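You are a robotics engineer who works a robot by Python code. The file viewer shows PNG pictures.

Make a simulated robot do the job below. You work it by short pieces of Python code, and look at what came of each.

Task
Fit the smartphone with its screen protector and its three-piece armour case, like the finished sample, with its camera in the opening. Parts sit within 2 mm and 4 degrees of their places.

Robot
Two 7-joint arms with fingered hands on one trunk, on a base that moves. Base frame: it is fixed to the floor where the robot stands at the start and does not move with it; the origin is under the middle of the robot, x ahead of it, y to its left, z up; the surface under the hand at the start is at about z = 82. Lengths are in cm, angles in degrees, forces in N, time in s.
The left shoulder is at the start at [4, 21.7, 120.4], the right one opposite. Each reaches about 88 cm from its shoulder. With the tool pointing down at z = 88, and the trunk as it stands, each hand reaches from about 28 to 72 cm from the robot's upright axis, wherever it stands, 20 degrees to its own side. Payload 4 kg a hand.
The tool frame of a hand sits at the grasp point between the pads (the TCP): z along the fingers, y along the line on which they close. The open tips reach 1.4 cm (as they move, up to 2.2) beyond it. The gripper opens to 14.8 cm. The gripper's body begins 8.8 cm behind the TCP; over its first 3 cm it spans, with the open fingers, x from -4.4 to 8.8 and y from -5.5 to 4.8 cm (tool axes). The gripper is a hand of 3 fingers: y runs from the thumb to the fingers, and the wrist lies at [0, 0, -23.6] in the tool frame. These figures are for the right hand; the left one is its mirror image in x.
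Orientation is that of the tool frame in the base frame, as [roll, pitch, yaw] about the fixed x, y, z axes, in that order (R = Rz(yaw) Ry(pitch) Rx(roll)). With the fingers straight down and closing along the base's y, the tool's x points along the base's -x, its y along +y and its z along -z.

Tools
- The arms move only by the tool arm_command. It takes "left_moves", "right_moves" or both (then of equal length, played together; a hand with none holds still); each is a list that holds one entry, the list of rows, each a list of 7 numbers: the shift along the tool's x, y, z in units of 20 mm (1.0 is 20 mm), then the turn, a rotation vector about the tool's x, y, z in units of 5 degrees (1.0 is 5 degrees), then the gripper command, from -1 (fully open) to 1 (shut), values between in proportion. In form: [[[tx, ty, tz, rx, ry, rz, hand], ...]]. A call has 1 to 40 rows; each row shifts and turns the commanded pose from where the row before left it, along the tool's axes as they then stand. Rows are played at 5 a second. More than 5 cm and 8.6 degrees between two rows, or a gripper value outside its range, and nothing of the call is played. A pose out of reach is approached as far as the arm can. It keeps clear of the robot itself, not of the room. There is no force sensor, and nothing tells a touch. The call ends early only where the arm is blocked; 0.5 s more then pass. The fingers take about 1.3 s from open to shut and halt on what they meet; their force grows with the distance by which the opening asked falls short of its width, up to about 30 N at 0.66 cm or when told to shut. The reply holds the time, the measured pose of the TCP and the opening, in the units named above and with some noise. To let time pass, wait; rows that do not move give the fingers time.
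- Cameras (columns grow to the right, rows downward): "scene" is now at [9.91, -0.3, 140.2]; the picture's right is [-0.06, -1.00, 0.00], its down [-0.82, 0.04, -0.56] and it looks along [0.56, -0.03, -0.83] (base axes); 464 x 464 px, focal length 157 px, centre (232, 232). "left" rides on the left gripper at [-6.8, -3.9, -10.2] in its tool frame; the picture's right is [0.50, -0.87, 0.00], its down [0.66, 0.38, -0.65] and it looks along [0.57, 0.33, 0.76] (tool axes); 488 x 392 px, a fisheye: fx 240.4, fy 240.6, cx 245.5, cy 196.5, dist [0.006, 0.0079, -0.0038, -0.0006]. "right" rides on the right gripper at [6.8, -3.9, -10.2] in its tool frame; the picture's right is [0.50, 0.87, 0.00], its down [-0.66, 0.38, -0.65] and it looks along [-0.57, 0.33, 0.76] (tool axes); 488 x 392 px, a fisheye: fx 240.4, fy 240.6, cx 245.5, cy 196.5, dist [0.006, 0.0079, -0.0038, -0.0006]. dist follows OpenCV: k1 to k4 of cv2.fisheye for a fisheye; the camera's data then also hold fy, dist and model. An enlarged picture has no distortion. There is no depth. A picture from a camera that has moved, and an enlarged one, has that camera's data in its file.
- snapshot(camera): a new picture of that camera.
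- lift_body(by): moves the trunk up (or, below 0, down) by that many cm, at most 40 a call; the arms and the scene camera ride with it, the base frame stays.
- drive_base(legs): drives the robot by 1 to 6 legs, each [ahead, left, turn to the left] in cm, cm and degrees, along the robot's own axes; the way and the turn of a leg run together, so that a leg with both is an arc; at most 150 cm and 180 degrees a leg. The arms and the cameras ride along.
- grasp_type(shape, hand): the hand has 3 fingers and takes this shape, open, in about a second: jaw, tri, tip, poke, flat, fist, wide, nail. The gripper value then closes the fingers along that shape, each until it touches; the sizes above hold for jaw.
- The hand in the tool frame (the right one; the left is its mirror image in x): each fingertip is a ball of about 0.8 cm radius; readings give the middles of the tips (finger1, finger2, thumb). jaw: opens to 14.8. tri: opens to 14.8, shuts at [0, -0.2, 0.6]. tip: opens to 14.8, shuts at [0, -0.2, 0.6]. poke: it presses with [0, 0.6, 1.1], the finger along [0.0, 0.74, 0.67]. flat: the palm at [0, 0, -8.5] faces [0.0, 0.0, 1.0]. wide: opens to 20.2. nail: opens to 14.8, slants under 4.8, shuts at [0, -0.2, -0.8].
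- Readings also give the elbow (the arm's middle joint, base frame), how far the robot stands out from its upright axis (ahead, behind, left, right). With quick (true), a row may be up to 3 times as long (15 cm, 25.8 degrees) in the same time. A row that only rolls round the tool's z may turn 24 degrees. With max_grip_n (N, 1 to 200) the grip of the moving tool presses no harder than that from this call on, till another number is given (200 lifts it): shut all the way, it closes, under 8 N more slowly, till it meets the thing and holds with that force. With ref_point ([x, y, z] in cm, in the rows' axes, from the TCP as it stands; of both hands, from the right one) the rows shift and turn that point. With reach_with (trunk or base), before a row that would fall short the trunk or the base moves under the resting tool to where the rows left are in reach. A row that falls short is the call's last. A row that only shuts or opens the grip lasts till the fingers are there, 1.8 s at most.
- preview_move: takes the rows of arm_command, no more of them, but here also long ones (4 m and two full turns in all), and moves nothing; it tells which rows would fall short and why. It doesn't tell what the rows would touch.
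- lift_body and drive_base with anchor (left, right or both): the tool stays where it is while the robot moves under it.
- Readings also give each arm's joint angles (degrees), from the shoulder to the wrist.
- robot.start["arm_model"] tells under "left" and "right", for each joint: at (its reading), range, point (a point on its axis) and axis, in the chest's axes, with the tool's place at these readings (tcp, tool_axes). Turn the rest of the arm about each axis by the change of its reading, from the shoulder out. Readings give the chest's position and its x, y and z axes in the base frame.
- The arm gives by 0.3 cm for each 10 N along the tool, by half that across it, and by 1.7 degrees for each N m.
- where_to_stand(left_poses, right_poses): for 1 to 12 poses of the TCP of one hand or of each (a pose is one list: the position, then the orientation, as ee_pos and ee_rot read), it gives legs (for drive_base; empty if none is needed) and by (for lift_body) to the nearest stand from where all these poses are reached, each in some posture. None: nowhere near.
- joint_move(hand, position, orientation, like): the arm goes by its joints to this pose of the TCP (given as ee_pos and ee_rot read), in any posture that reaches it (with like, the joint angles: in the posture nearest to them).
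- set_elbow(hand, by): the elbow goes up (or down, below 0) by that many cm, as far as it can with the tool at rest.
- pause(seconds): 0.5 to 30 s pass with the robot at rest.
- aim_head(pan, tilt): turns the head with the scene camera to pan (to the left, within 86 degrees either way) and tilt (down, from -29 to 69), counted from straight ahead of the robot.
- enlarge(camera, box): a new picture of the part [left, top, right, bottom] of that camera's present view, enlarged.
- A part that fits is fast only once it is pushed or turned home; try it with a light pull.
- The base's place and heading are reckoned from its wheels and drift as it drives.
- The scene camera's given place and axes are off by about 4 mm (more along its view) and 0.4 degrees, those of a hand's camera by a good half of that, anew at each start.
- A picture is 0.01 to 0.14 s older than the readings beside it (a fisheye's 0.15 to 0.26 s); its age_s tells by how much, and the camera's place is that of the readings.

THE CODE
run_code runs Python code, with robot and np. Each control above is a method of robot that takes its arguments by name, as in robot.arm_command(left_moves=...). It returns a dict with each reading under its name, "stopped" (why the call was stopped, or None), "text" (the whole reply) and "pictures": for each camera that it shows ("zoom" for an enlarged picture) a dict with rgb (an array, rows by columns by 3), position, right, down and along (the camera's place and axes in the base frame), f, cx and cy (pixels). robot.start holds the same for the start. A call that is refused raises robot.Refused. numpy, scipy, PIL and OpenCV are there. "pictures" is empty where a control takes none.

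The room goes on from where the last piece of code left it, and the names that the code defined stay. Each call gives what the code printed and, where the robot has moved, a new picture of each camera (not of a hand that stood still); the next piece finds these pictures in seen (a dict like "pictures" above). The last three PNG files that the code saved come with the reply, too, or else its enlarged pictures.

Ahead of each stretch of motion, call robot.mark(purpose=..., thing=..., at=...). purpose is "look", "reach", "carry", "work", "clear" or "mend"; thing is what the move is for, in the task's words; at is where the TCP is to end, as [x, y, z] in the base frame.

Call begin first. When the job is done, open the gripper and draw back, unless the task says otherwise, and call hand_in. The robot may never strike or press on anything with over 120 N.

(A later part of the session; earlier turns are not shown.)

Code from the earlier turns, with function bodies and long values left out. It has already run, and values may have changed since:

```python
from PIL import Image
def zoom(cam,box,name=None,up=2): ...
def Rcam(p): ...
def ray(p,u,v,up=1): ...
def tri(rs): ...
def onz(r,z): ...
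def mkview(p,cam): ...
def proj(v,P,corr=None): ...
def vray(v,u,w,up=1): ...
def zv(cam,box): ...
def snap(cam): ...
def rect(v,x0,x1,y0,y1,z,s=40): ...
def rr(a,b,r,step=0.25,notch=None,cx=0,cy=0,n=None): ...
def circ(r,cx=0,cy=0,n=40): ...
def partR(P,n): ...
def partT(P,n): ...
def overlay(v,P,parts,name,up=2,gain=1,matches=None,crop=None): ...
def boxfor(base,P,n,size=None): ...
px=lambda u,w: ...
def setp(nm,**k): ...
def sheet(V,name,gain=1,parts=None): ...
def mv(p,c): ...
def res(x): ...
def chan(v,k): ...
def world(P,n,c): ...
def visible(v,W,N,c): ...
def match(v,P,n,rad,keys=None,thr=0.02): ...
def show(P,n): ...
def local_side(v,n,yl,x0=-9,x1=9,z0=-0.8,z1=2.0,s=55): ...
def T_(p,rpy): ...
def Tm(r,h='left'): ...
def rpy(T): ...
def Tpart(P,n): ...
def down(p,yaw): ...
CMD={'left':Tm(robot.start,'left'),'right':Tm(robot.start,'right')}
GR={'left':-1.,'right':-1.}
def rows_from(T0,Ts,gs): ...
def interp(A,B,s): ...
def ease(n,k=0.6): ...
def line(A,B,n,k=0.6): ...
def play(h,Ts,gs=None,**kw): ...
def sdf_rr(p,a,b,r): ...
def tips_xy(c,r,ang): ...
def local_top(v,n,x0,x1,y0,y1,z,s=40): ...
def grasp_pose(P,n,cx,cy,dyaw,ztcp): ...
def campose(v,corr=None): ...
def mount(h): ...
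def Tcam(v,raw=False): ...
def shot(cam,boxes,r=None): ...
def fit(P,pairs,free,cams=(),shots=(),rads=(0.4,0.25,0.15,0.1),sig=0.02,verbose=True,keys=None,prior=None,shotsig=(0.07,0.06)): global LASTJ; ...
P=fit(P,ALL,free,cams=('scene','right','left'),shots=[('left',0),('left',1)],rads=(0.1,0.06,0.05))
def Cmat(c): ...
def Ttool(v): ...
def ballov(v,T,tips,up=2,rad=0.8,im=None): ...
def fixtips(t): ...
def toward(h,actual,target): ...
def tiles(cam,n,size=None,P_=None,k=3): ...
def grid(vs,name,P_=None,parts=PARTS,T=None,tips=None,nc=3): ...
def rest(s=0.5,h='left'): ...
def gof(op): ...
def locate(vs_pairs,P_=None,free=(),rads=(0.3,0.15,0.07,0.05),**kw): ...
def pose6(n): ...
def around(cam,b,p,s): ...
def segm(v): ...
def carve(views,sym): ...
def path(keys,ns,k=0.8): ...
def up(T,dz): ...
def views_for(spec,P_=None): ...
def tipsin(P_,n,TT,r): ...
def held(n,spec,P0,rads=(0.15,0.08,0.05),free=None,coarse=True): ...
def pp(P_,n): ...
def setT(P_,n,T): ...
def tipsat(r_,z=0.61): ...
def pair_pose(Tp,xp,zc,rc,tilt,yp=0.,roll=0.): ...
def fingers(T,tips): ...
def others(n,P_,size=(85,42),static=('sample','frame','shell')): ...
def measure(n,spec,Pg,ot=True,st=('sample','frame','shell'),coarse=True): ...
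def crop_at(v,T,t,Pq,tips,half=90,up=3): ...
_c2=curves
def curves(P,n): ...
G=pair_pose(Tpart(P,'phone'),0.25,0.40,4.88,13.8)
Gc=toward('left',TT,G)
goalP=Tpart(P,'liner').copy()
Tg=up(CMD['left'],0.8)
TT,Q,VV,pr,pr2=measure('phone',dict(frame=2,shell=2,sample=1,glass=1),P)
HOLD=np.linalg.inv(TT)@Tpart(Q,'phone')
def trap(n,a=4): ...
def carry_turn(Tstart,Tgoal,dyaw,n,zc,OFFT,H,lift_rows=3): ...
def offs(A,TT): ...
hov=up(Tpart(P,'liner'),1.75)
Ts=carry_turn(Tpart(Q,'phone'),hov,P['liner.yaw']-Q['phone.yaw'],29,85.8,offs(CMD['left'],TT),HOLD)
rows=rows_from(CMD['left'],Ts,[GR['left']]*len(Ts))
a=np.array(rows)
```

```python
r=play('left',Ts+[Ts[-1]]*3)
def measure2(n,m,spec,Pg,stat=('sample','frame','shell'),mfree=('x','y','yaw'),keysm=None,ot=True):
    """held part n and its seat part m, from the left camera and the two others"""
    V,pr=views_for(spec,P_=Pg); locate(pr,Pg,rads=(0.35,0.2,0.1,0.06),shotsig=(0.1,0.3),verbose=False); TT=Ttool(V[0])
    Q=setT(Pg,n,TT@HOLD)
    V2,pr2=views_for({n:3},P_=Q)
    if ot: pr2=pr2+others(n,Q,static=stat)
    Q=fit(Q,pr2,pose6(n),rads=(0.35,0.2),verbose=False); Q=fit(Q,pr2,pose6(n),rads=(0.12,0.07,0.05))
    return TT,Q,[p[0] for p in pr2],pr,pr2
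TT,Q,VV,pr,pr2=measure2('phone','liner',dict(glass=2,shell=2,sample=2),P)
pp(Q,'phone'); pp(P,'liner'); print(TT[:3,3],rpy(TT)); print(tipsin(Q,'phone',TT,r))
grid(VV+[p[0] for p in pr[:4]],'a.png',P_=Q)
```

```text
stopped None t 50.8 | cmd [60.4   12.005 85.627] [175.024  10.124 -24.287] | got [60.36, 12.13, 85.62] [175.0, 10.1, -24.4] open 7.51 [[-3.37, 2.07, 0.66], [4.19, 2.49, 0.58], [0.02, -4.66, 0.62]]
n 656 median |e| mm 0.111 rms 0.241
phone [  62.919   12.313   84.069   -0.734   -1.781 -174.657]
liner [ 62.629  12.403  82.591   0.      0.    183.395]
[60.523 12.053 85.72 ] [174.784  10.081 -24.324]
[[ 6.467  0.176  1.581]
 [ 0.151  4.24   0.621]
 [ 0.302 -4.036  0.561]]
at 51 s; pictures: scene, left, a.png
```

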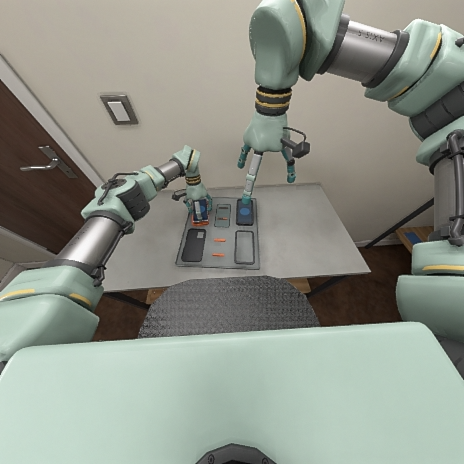

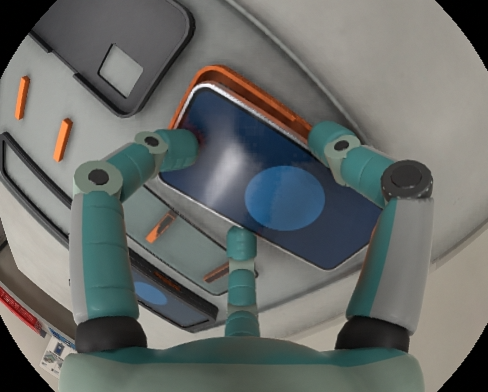

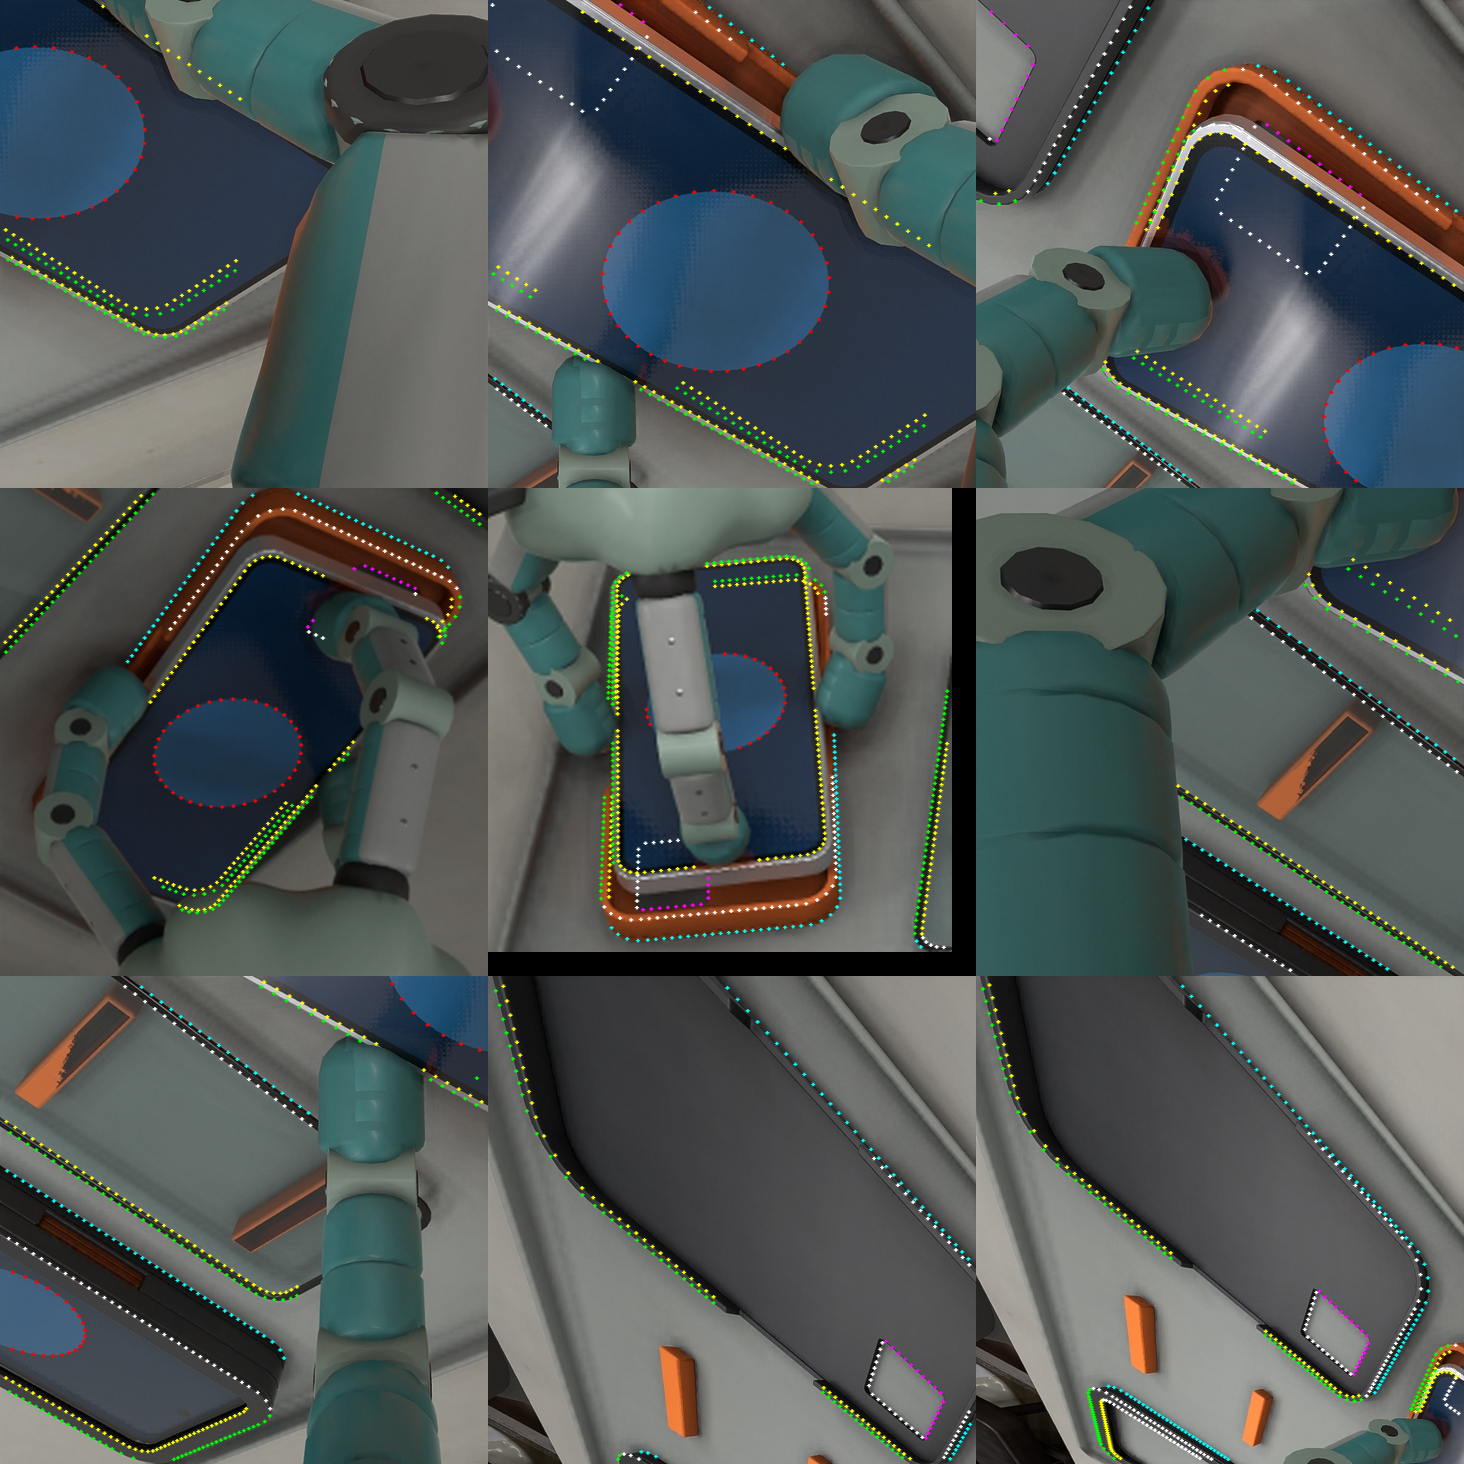

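```python
OCC={}  # part -> list of occluding slabs (T, a, b, r, z0, z1)
_vis2=visible
def visible(v,W,N,c):
    m=_vis2(v,W,N,c); o=campose(v)[1]
    for (T,a,b,r_,z0,z1) in v.get('slabs',{}).get(CUR[0],[]):
        Ti=np.linalg.inv(T); Wl=W@Ti[:3,:3].T+Ti[:3,3]; ol=Ti[:3,:3]@o+Ti[:3,3]
        for z in np.linspace(z0,z1,4):
            s=(z-Wl[:,2])/(ol[2]-Wl[:,2]); p=Wl+s[:,None]*(ol-Wl); q=np.abs(p[:,:2])-[a-r_,b-r_]
            d=np.linalg.norm(np.maximum(q,0),axis=1)+np.minimum(q.max(1),0)-r_; m&=~((s>0)&(d<0.04))
    return m
CUR=[None]; _world=world
def world(P,n,c):
    CUR[0]=n; return _world(P,n,c)
def slab(Q,n):
    d=dict(phone=(7.34,3.54,.92,-.25,.85),liner=(7.65,3.85,1.2,0,1.13),glass=(7.3,3.5,.88,0,.07),frame=(7.94,4.15,1.5,0,.72))[n]; return (Tpart(Q,n),*d)
def seat(m,n,Q,VV,free=('x','y','yaw'),keys=None):
    for v in VV: v['slabs']={m:[slab(Q,k) for k in ([n] if isinstance(n,str) else n)]}
    return fit(Q,[(v,m) for v in VV],[m+'.'+k for k in free],rads=(0.15,0.08,0.05),keys={m:keys} if keys else None)
def rel(Q,n,m):
    D=np.linalg.inv(Tpart(Q,m))@Tpart(Q,n); print(n,'in',m,D[:3,3],rpy(D)); return D
Q=seat('liner','phone',Q,VV,keys=('to','tof','ti','bo')); pp(Q,'liner'); rel(Q,'phone','liner')
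HOLD=np.linalg.inv(TT)@Tpart(Q,'phone')
def bring(n,m,Q,TT,local,gain=1.0):
    want=Tpart(Q,m)@local@np.linalg.inv(HOLD); return interp(CMD['left'],toward('left',TT,want),gain)
Gc=bring('phone','liner',Q,TT,T_([0,0,1.5],[0,-1.0,0]))
r=play('left',line(CMD['left'],Gc,3,0.7)+[Gc]*2)
for k in('x','y','yaw'): P['liner.'+k]=Q['liner.'+k]
TT,Q,VV,pr,pr2=measure2('phone','liner',dict(glass=2,shell=2,sample=2),P)
Q=seat('liner','phone',Q,VV,keys=('to','tof','ti','bo')); pp(Q,'liner'); rel(Q,'phone','liner'); print(tipsin(Q,'phone',TT,r))
grid(VV,'a.png',P_=Q,parts=['phone','liner'])
```

```text
n 305 median |e| mm 0.107 rms 0.18
liner [ 62.598  12.434  82.591   0.      0.    183.66 ]
phone in liner [-0.313  0.141  1.479] [-0.734 -1.781  1.683]
stopped None t 52.4 | cmd [60.048 12.215 85.616] [174.768   9.089 -25.999] | got [60.0, 12.19, 85.71] [174.7, 9.2, -26.1] open 7.28 [[-2.97, 1.86, 0.51], [4.07, 2.51, 0.61], [-0.04, -4.6, 0.61]]
n 640 median |e| mm 0.1 rms 0.207
n 276 median |e| mm 0.164 rms 0.199
liner [ 62.589  12.431  82.591   0.      0.    183.501]
phone in liner [0.091 0.141 1.566] [ 0.19  -1.717 -1.025]
[[ 5.92   0.287  1.611]
 [ 0.111  4.19   0.604]
 [ 0.369 -4.018  0.624]]
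at 52 s; pictures: scene, left, a.png
```

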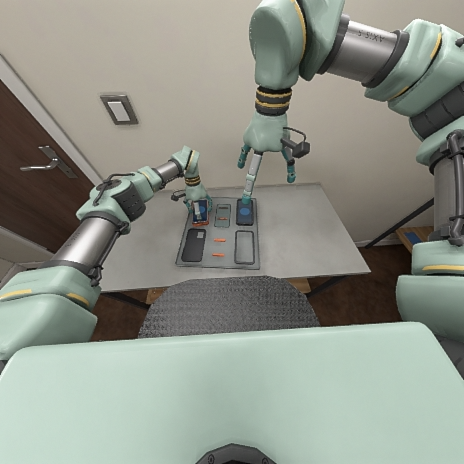

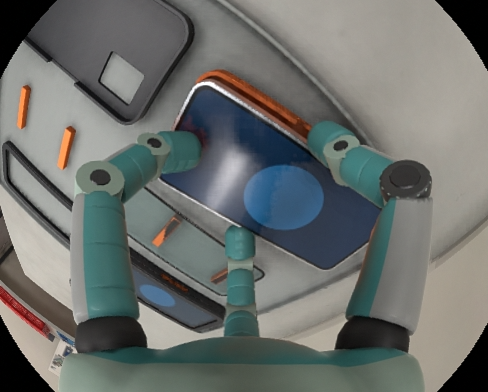

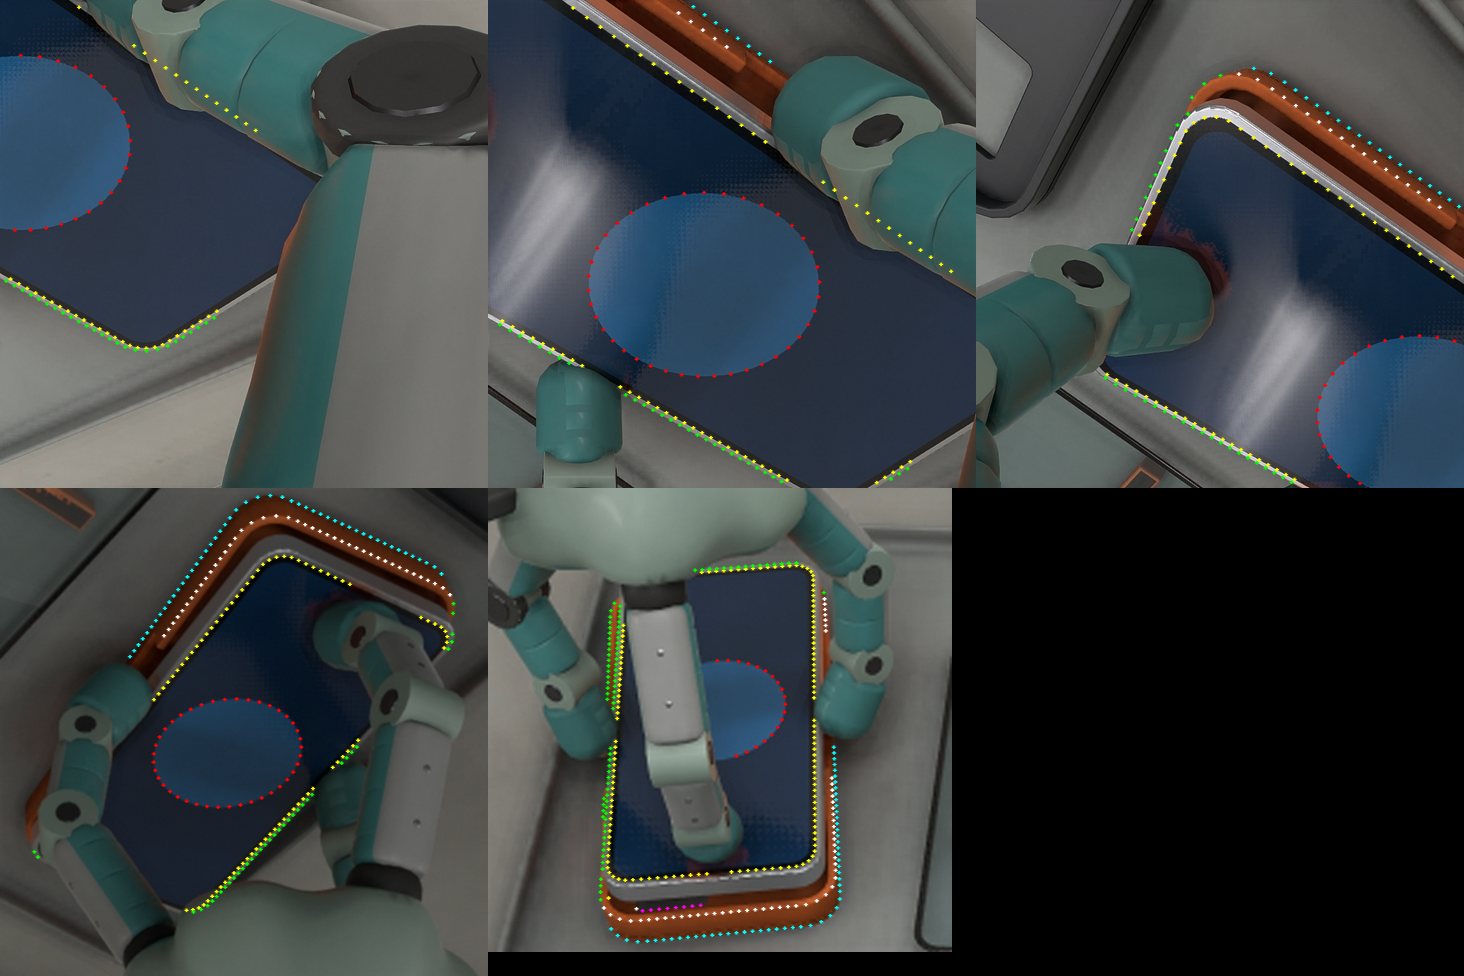

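```python
HOLD=np.linalg.inv(TT)@Tpart(Q,'phone')
for k in('x','y','yaw'): P['liner.'+k]=(Q['liner.'+k]+P['liner.'+k])/2
Gc=bring('phone','liner',Q,TT,T_([0.25,-0.25,1.72],[-4,-1.7,-0.7]))
r=play('left',line(CMD['left'],Gc,3,0.7)+[Gc]*3,max_grip_n=6)
TT,Q,VV,pr,pr2=measure2('phone','liner',dict(glass=2,shell=2,sample=2),P)
Q=seat('liner','phone',Q,VV,keys=('to','tof','ti','bo')); pp(Q,'liner'); rel(Q,'phone','liner'); print(tipsin(Q,'phone',TT,r))
grid(VV,'a.png',P_=Q,parts=['phone','liner'])
```

```text
stopped None t 54.3 | cmd [59.87  12.467 85.762] [178.518  11.064 -25.127] | got [59.83, 12.47, 85.96] [178.5, 11.1, -25.1] open 7.25 [[-3.13, 1.81, 0.43], [4.15, 2.61, 0.61], [-0.04, -4.6, 0.61]]
n 640 median |e| mm 0.079 rms 0.202
n 245 median |e| mm 0.107 rms 0.185
liner [ 62.59   12.426  82.591   0.      0.    183.451]
phone in liner [ 0.188 -0.353  1.731] [-4.04  -1.937  0.291]
[[ 6.089  0.079  1.751]
 [ 0.203  4.304  0.672]
 [ 0.374 -4.033  0.699]]
at 54 s; pictures: scene, left, a.png
```

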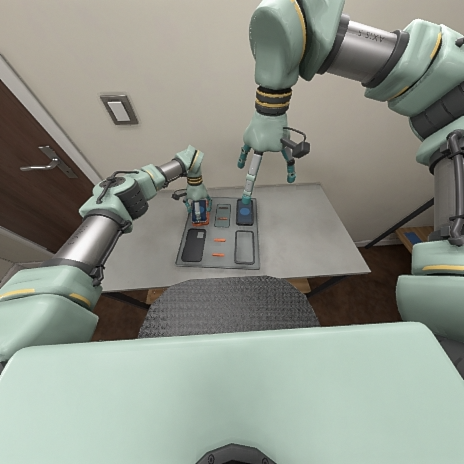

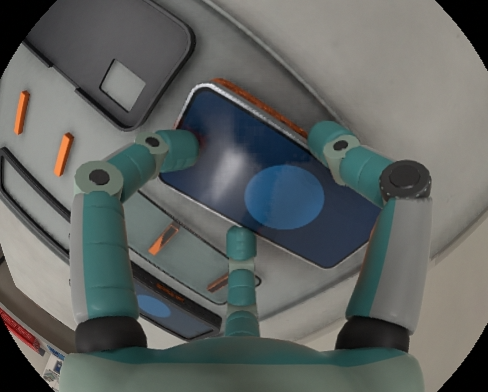

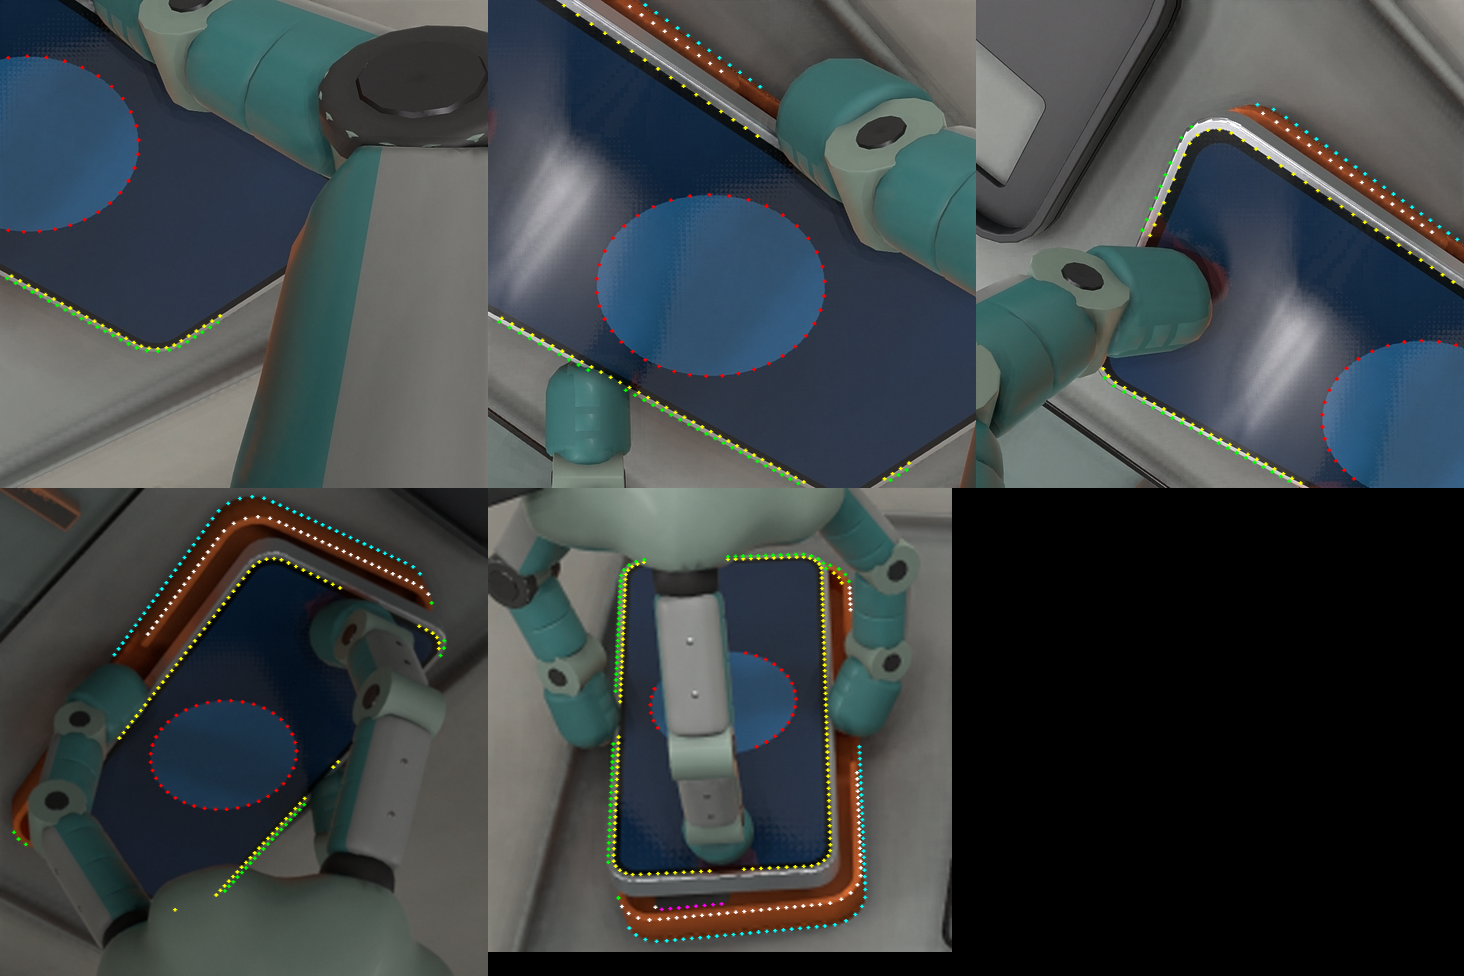

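```python
HOLD=np.linalg.inv(TT)@Tpart(Q,'phone'); Qpre=Q; TTpre=TT
B=lambda p,e: bring('phone','liner',Q,TT,T_(p,e))
S=[B([0.22,-0.28,1.5],[-4,-1.9,0]),B([0.22,-0.28,1.32],[-4,-1.9,0]),B([0.20,-0.28,1.32],[-4,-1.9,0]),
   B([-0.05,-0.27,1.32],[-4,-1.9,0]),B([-0.2,-0.26,1.32],[-4,-1.9,0]),B([-0.2,-0.25,1.25],[-4,-1.3,0]),
   B([-0.2,-0.22,1.05],[-4,-0.2,0]),B([-0.18,-0.05,1.02],[-4,-0.2,0]),B([-0.17,0.2,1.02],[-4,-0.2,0]),B([-0.16,0.22,0.98],[-3.5,-0.2,0]),
   B([-0.15,0.2,0.75],[-1.7,-0.2,0]),B([-0.15,0.17,0.5],[0,-0.2,0]),B([-0.15,0.15,0.36],[0,-0.2,0])]
r=play('left',S+[S[-1]])
TT,Q,VV,pr,pr2=measure2('phone','liner',dict(glass=2,shell=2,sample=2),P)
Q['liner.x']+=0.1;Q['liner.y']-=0.1
Q=seat('liner','phone',Q,VV,keys=('to','tof','bo')); pp(Q,'liner'); rel(Q,'phone','liner'); print(tipsin(Q,'phone',TT,r))
grid(VV,'a.png',P_=Q,parts=[])
```

```text
stopped None t 57.7 | cmd [60.184 12.11  84.324] [175.795   7.584 -25.799] | got [60.01, 12.15, 84.45] [176.1, 7.5, -25.9] open 7.22 [[-2.99, 1.73, 0.54], [4.13, 2.49, 0.61], [-0.04, -4.6, 0.61]]
n 607 median |e| mm 0.074 rms 0.155
n 367 median |e| mm 0.125 rms 0.172
liner [ 62.725  12.242  82.591   0.      0.    183.614]
phone in liner [0.004 0.005 0.256] [-0.243 -0.516  0.226]
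[[ 6.002  0.024  1.612]
 [ 0.247  4.196  0.744]
 [ 0.38  -4.029  0.745]]
at 58 s; pictures: scene, left, a.png
```

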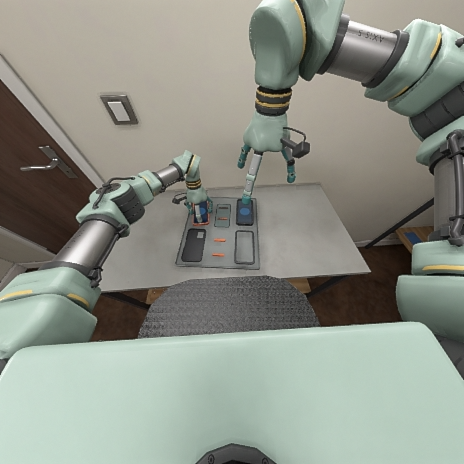

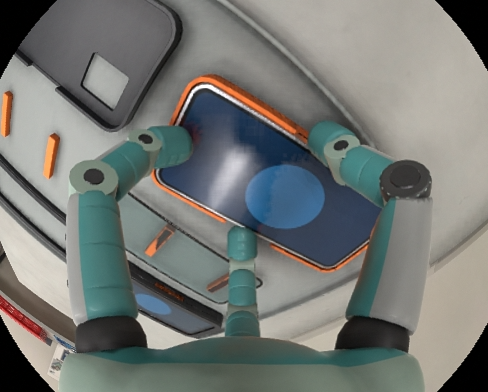

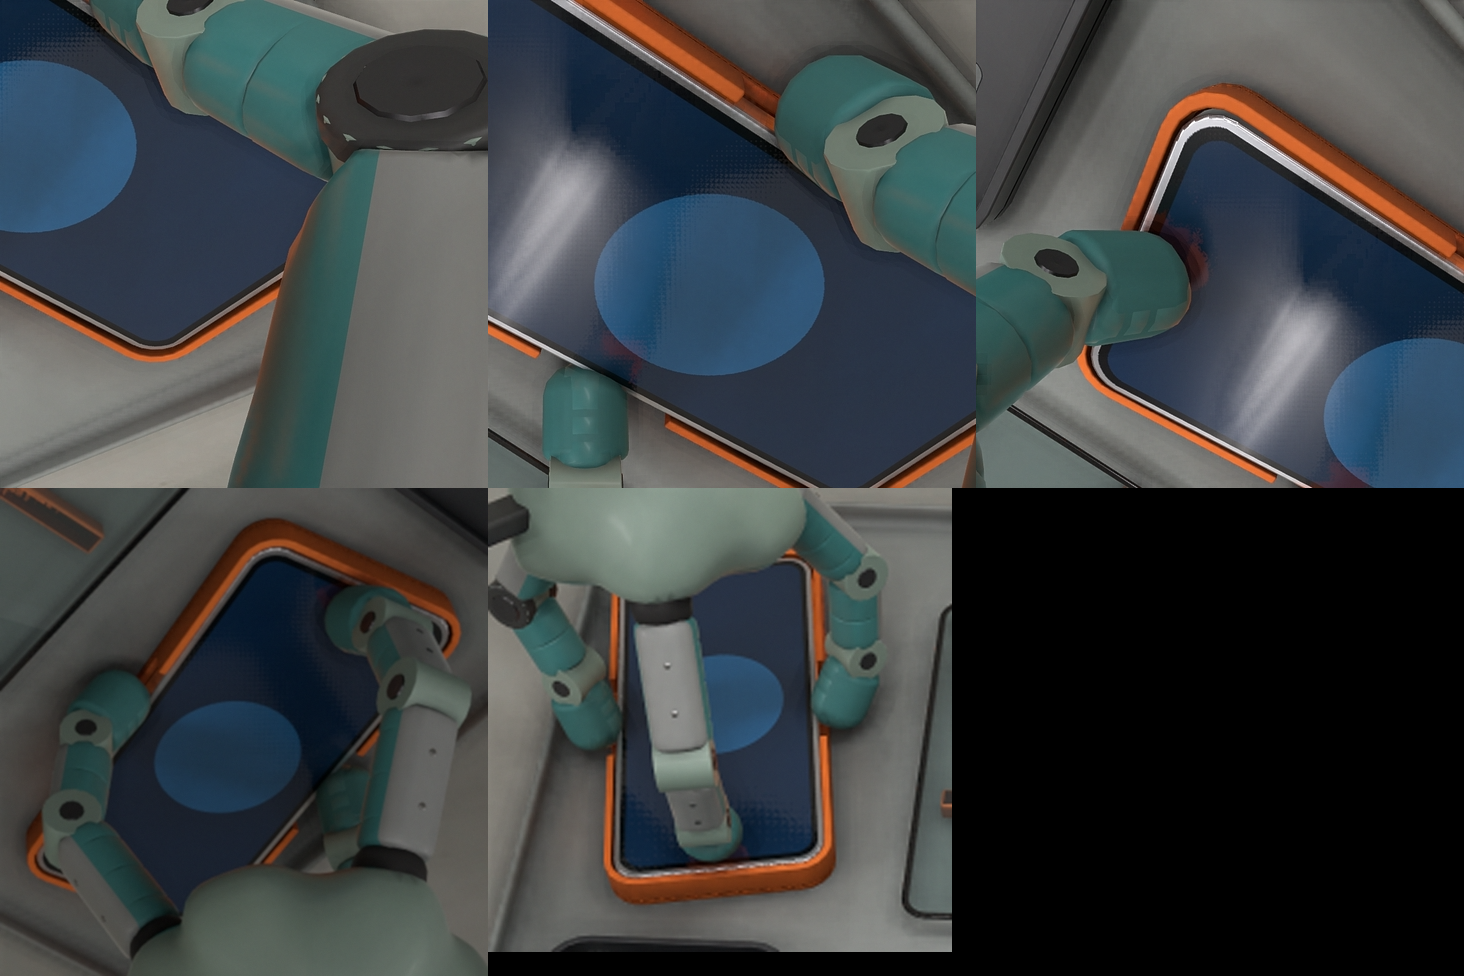

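```python
for k in pose6('liner')+pose6('phone'): P[k]=Q[k]
TL=Tpart(P,'liner'); f=offs(CMD['left'],TT)
def press_pose(Tp,ztop,dx=0.,dyaw=-210): return Tp@down([dx,0,ztop+0.61+0.83],dyaw)
Gp=press_pose(TL,1.1)
robot.mark(purpose='work',thing='smartphone into the liner',at=[float(x) for x in Gp[:3,3]])
A=CMD['left']
Ts=[A,up(A,0.25),up(A,1.0),f(up(interp(TT,Gp,0.4),1.0)),f(up(interp(TT,Gp,0.8),0.8)),f(up(Gp,0.6)),f(up(Gp,0.3)),f(Gp)]+line(f(Gp),f(up(Gp,-1.15)),4,0.5)+[f(up(Gp,-1.15))]*2
gs=[gof(8.7)]*3+[gof(7.2),gof(5.5)]+[gof(4.4)]*9
r=play('left',Ts,gs)
V,pr=views_for(dict(glass=2,shell=2,sample=2)); locate(pr,rads=(0.35,0.2,0.1,0.06),shotsig=(0.1,0.3),verbose=False); TT=Ttool(V[0]); print(TT[:3,3],rpy(TT),'free would be',up(Gp,-1.15)[:3,3])
V2,pr2=views_for(dict(phone=3)); pr2+=others('phone',P); VV=[p[0] for p in pr2]
Q=fit(P,pr2,pose6('phone'),rads=(0.15,0.07,0.05)); Q=seat('liner','phone',Q,VV,keys=('to','tof','bo')); pp(Q,'liner'); rel(Q,'phone','liner'); print(tipsin(Q,'phone',TT,r))
grid(VV,'a.png',P_=Q,parts=[])
```

```text
stopped None t 62.0 | cmd [62.673 12.28  83.768] [179.899   0.142 -26.233] | got [62.73, 12.26, 85.0] [-180.0, 0.0, -26.1] open 4.3 [[-2.45, 1.31, 0.4], [2.55, 1.56, 0.57], [0.0, -2.96, 0.55]]
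[62.862 12.213 85.019] [-179.961   -0.067  -26.061] free would be [62.725 12.242 83.981]
n 603 median |e| mm 0.08 rms 0.172
n 426 median |e| mm 0.102 rms 0.166
liner [ 62.729  12.232  82.591   0.      0.    183.555]
phone in liner [0.001 0.009 0.247] [-0.104 -0.533 -0.049]
[[ 2.66  -0.055  1.753]
 [-1.567  2.63   1.633]
 [-1.579 -2.56   1.643]]
at 62 s; pictures: scene, left, a.png
```

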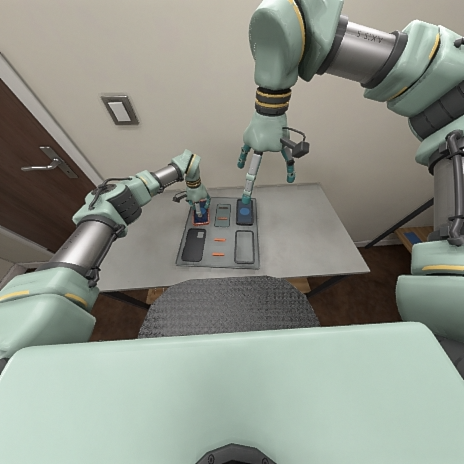

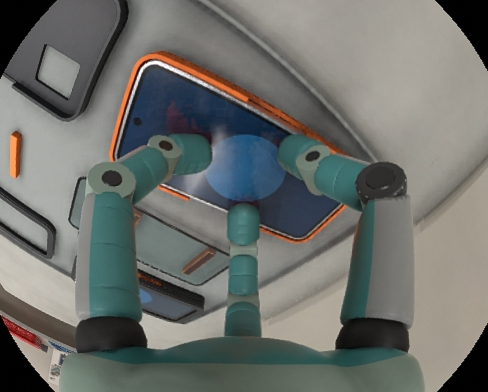

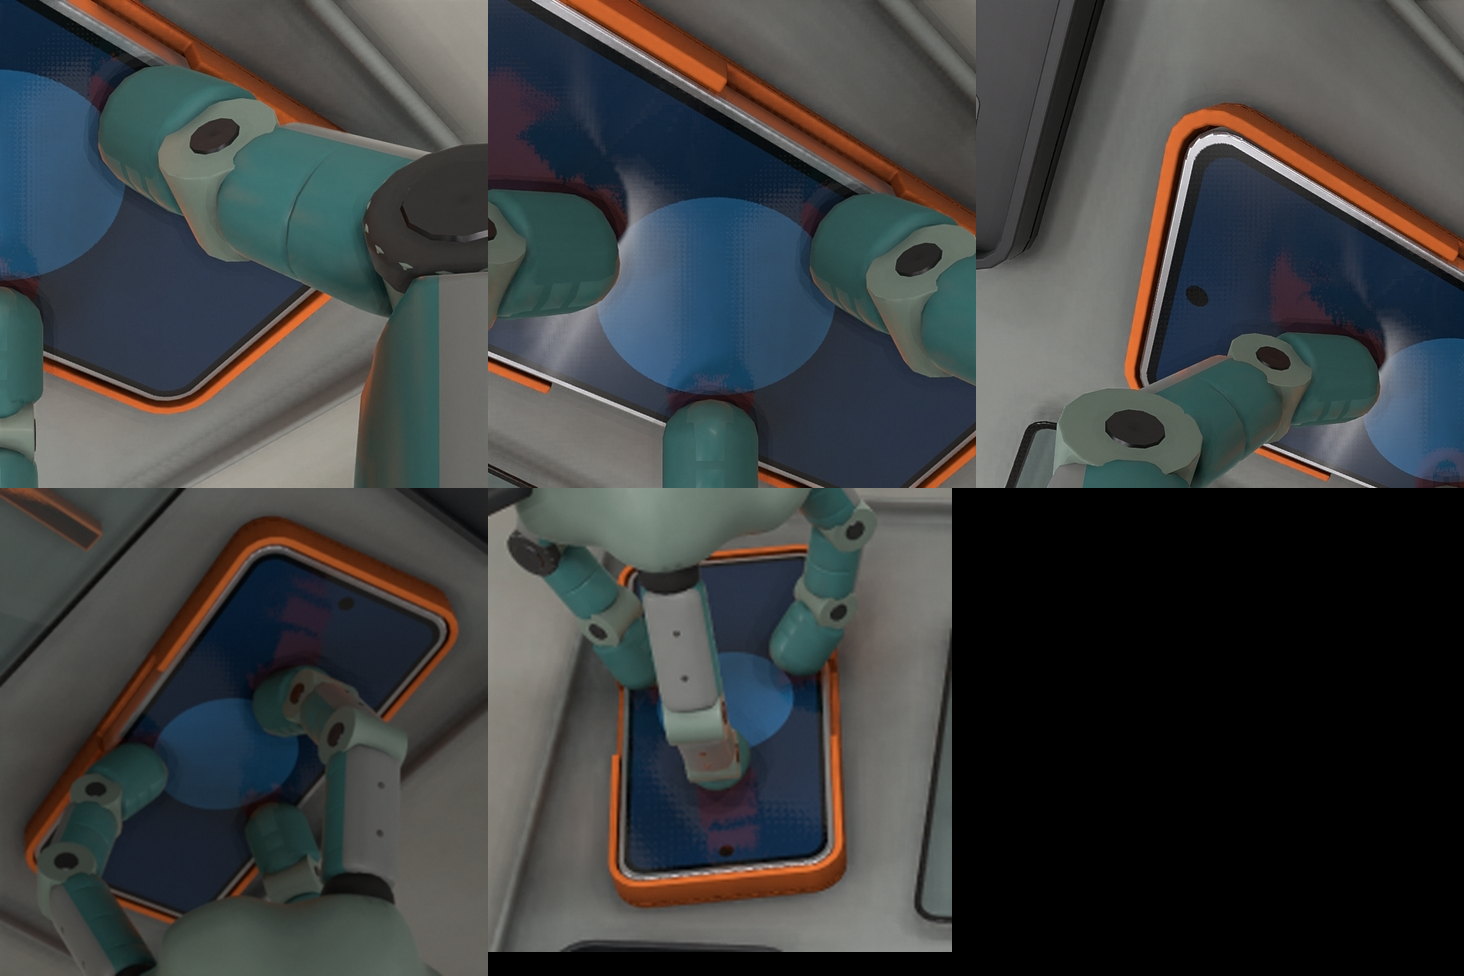

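```python
V3,pr3=views_for(dict(liner=4),P_=Q); VV2=V3+VV[3:]
Q3=seat('liner','phone',Q,VV2,free=('x','y','z','roll','pitch','yaw'),keys=('to','tof','bo','ti')); pp(Q3,'liner'); rel(Q3,'phone','liner')
Q3=seat('liner','phone',Q,VV2,free=('x','y','z','roll','pitch','yaw'),keys=('to','tof','bo')); pp(Q3,'liner'); rel(Q3,'phone','liner')
a=shot('left',[[115,45,175,105],[100,115,160,175],[270,195,330,255]])
grid(a,'a.png',P_=Q3,parts=['liner','phone'])
Image.fromarray(np.hstack([v['rgb'] for v in a])).save('b.png')
```

```text
n 615 median |e| mm 0.098 rms 0.133
liner [ 62.71   12.234  82.617  -0.222  -0.086 183.58 ]
phone in liner [-0.017  0.012  0.221] [ 0.118 -0.447 -0.076]
n 463 median |e| mm 0.087 rms 0.132
liner [ 62.717  12.237  82.616  -0.177  -0.032 183.644]
phone in liner [-0.01   0.014  0.222] [ 0.073 -0.501 -0.139]
at 62 s; pictures: a.png, b.png
```

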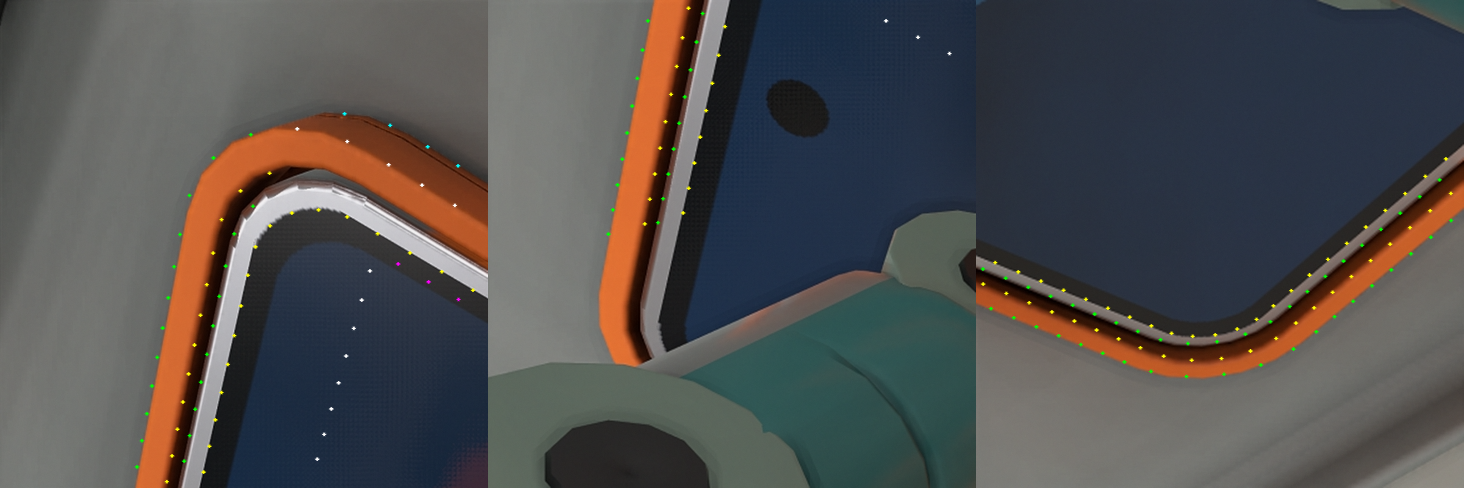

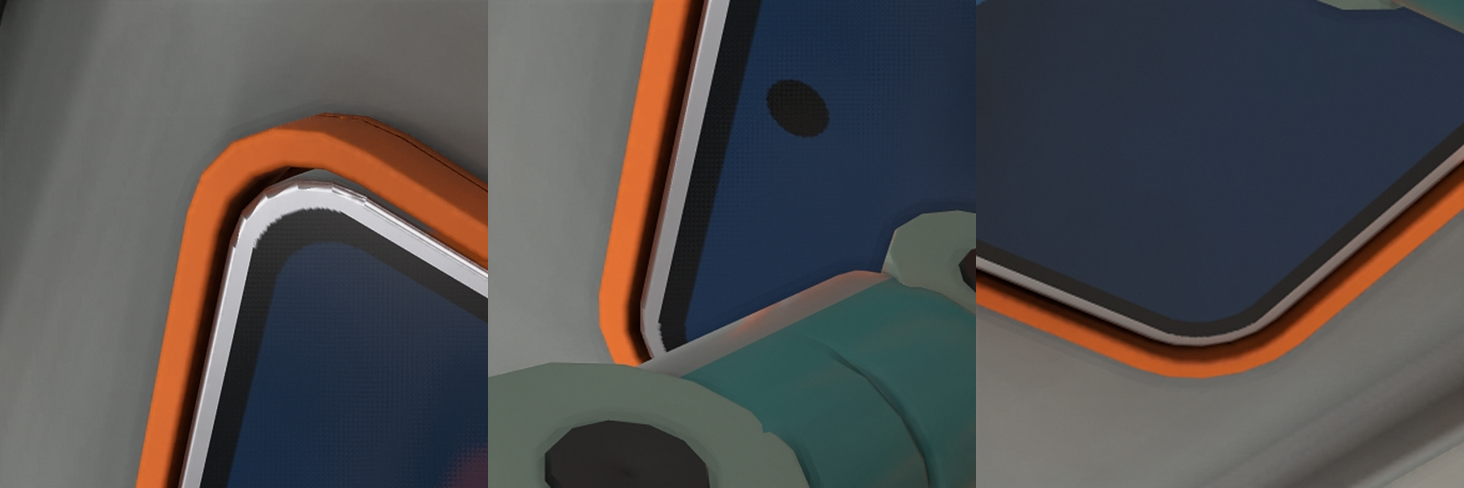

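```python
for k in pose6('phone'): P[k]=Q[k]
for k in('x','y','yaw'): P['liner.'+k]=Q['liner.'+k]
TL=Tpart(P,'liner')
G=pair_pose(TL,0.25,0.90,4.8,10.0)
robot.mark(purpose='reach',thing='smartphone in its liner',at=[float(x) for x in G[:3,3]])
Ts=[f(up(Gp,-0.5)),f(up(Gp,0.2)),f(up(Gp,0.6)),f(up(interp(Gp,G,0.35),0.9)),f(up(interp(Gp,G,0.75),1.2)),f(up(G,1.35)),f(up(G,1.2)),f(up(G,0.8)),f(up(G,0.35)),f(up(G,0.08)),f(G),f(G)]
gs=[gof(4.4)]*3+[gof(6),gof(7.8)]+[gof(8.8)]*7
r=play('left',Ts,gs)
V,pr=views_for(dict(glass=2,shell=2,sample=2)); locate(pr,rads=(0.35,0.2,0.1,0.06),shotsig=(0.1,0.3),verbose=False); TT=Ttool(V[0]); print(TT[:3,3],rpy(TT),'goal',G[:3,3],rpy(G))
V2,pr2=views_for(dict(phone=3)); pr2+=others('phone',P); VV=[p[0] for p in pr2]
Q=fit(P,pr2,pose6('phone'),rads=(0.15,0.07,0.05)); Q=seat('liner','phone',Q,VV,free=('x','y','z','roll','pitch','yaw'),keys=('to','tof','bo')); pp(Q,'liner'); rel(Q,'phone','liner'); print(tipsin(Q,'liner',TT,r))
```

```text
stopped None t 64.5 | cmd [60.173 12.114 84.296] [174.858   8.79  -26.689] | got [60.03, 12.11, 84.41] [174.9, 8.6, -26.6] open 8.87 [[-4.42, 2.61, 0.55], [4.55, 2.59, 0.54], [-0.04, -5.16, 0.61]]
[60.179 12.062 84.68 ] [174.737   8.587 -26.539] goal [60.226 12.076 84.508] [174.962   8.649 -26.826]
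n 692 median |e| mm 0.073 rms 0.163
n 348 median |e| mm 0.078 rms 0.143
liner [ 62.717  12.239  82.617  -0.331   0.026 183.596]
phone in liner [-0.015  0.017  0.218] [ 0.348 -0.649 -0.069]
[[ 7.692  0.078  2.423]
 [ 0.011  4.521  1.114]
 [ 0.166 -4.484  0.975]]
at 65 s; pictures: scene, left, 694_zoom.png, 695_zoom.png, 696_zoom.png
```

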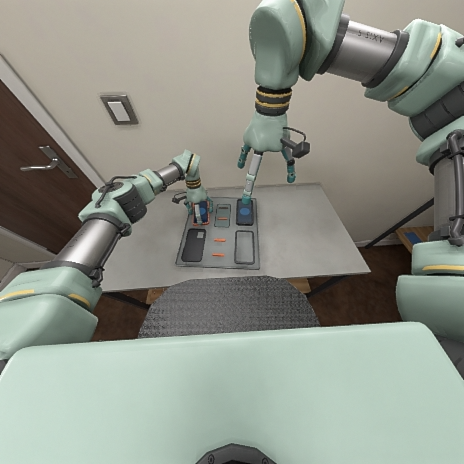

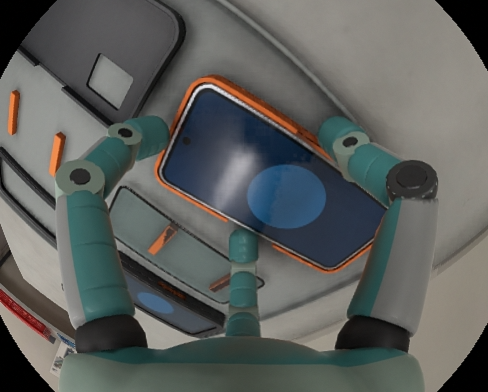

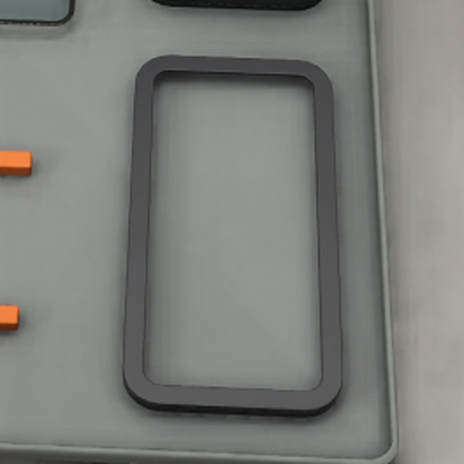

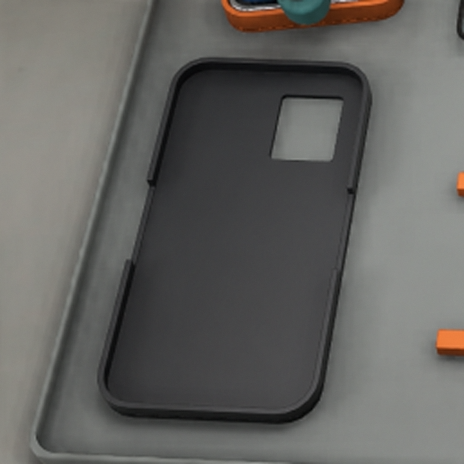

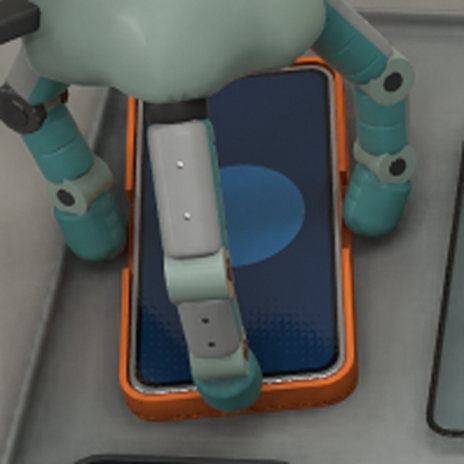

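```python
Tg=up(CMD['left'],-0.04)
r=play('left',[Tg]*6,[gof(7.2)]*6,max_grip_n=6)
V,pr=views_for(dict(glass=2,shell=2,sample=2)); locate(pr,rads=(0.35,0.2,0.1,0.06),shotsig=(0.1,0.3),verbose=False); TT=Ttool(V[0]); print(TT[:3,3],rpy(TT))
V2,pr2=views_for(dict(phone=3)); pr2+=others('phone',P); VV=[p[0] for p in pr2]
Q=fit(P,pr2,['phone.x','phone.y','phone.yaw'],rads=(0.3,0.15)); Q=fit(Q,pr2,pose6('phone'),rads=(0.1,0.05)); pp(Q,'phone'); print(tipsin(Q,'phone',TT,r))
HOLD=np.linalg.inv(TT)@Tpart(Q,'phone')
Image.fromarray(VV[4]['rgb']).save('a.png')
```

```text
stopped None t 66.5 | cmd [60.173 12.114 84.256] [174.858   8.79  -26.689] | got [60.03, 12.1, 84.36] [174.9, 8.6, -26.6] open 7.39 [[-3.33, 1.88, 0.54], [4.07, 2.54, 0.62], [-0.03, -4.63, 0.55]]
[60.162 12.008 84.489] [174.736   8.566 -26.556]
n 611 median |e| mm 0.088 rms 0.201
n 605 median |e| mm 0.074 rms 0.159
phone [  62.545   12.143   82.836    0.058   -0.53  -177.573]
[[ 6.262  0.095  1.731]
 [ 0.175  4.219  0.662]
 [ 0.336 -4.039  0.698]]
at 67 s; pictures: scene, left, a.png
```

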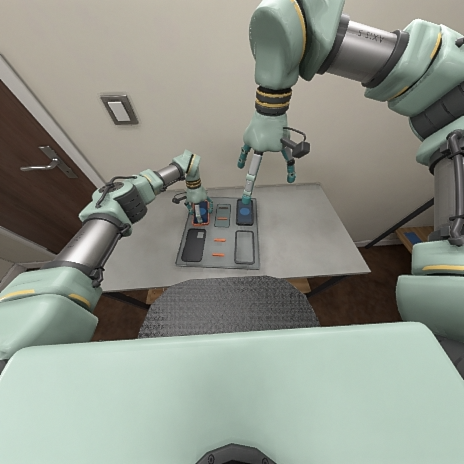

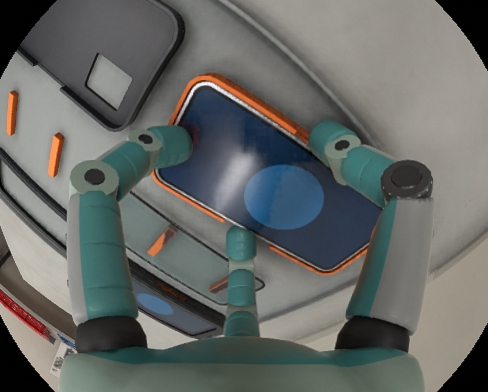

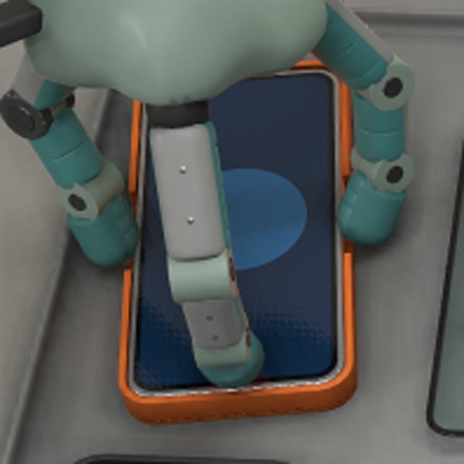

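```python
goalP=up(Tpart(P,'shell'),0.45)
robot.mark(purpose='carry',thing='smartphone in its liner',at=[float(x) for x in (goalP@np.linalg.inv(HOLD))[:3,3]])
REL=np.linalg.inv(Tpart(P,'phone'))@Tpart(P,'liner')
Tg=up(CMD['left'],0.7)
r=play('left',line(CMD['left'],Tg,2,0.9)+[Tg])
TT,Q,VV,pr,pr2=measure2('phone','liner',dict(glass=2,shell=2,sample=2),P); pp(Q,'phone'); print(tipsin(Q,'phone',TT,r))
Qa=setT(Q,'liner',Tpart(Q,'phone')@REL); Qa=seat('liner','phone',Qa,VV,free=('x','y','z','roll','pitch','yaw'),keys=('to','tof','bo')); pp(Qa,'liner'); rel(Qa,'phone','liner')
grid(VV,'a.png',P_=Qa,parts=['liner'])
```

```text
stopped None t 67.7 | cmd [60.173 12.114 84.956] [174.858   8.79  -26.689] | got [60.1, 12.12, 85.08] [174.9, 8.7, -26.6] open 7.22 [[-3.02, 1.76, 0.36], [4.01, 2.5, 0.63], [-0.03, -4.63, 0.55]]
n 626 median |e| mm 0.106 rms 0.248
phone [  62.648   12.219   83.355   -0.304   -2.126 -176.806]
[[ 5.959  0.048  1.774]
 [ 0.285  4.146  0.748]
 [ 0.307 -4.049  0.741]]
n 237 median |e| mm 0.105 rms 0.22
liner [  62.908   12.241   82.531   -0.169   -1.174 -176.512]
phone in liner [0.278 0.004 0.819] [-0.141 -0.951 -0.297]
at 68 s; pictures: scene, left, a.png
```

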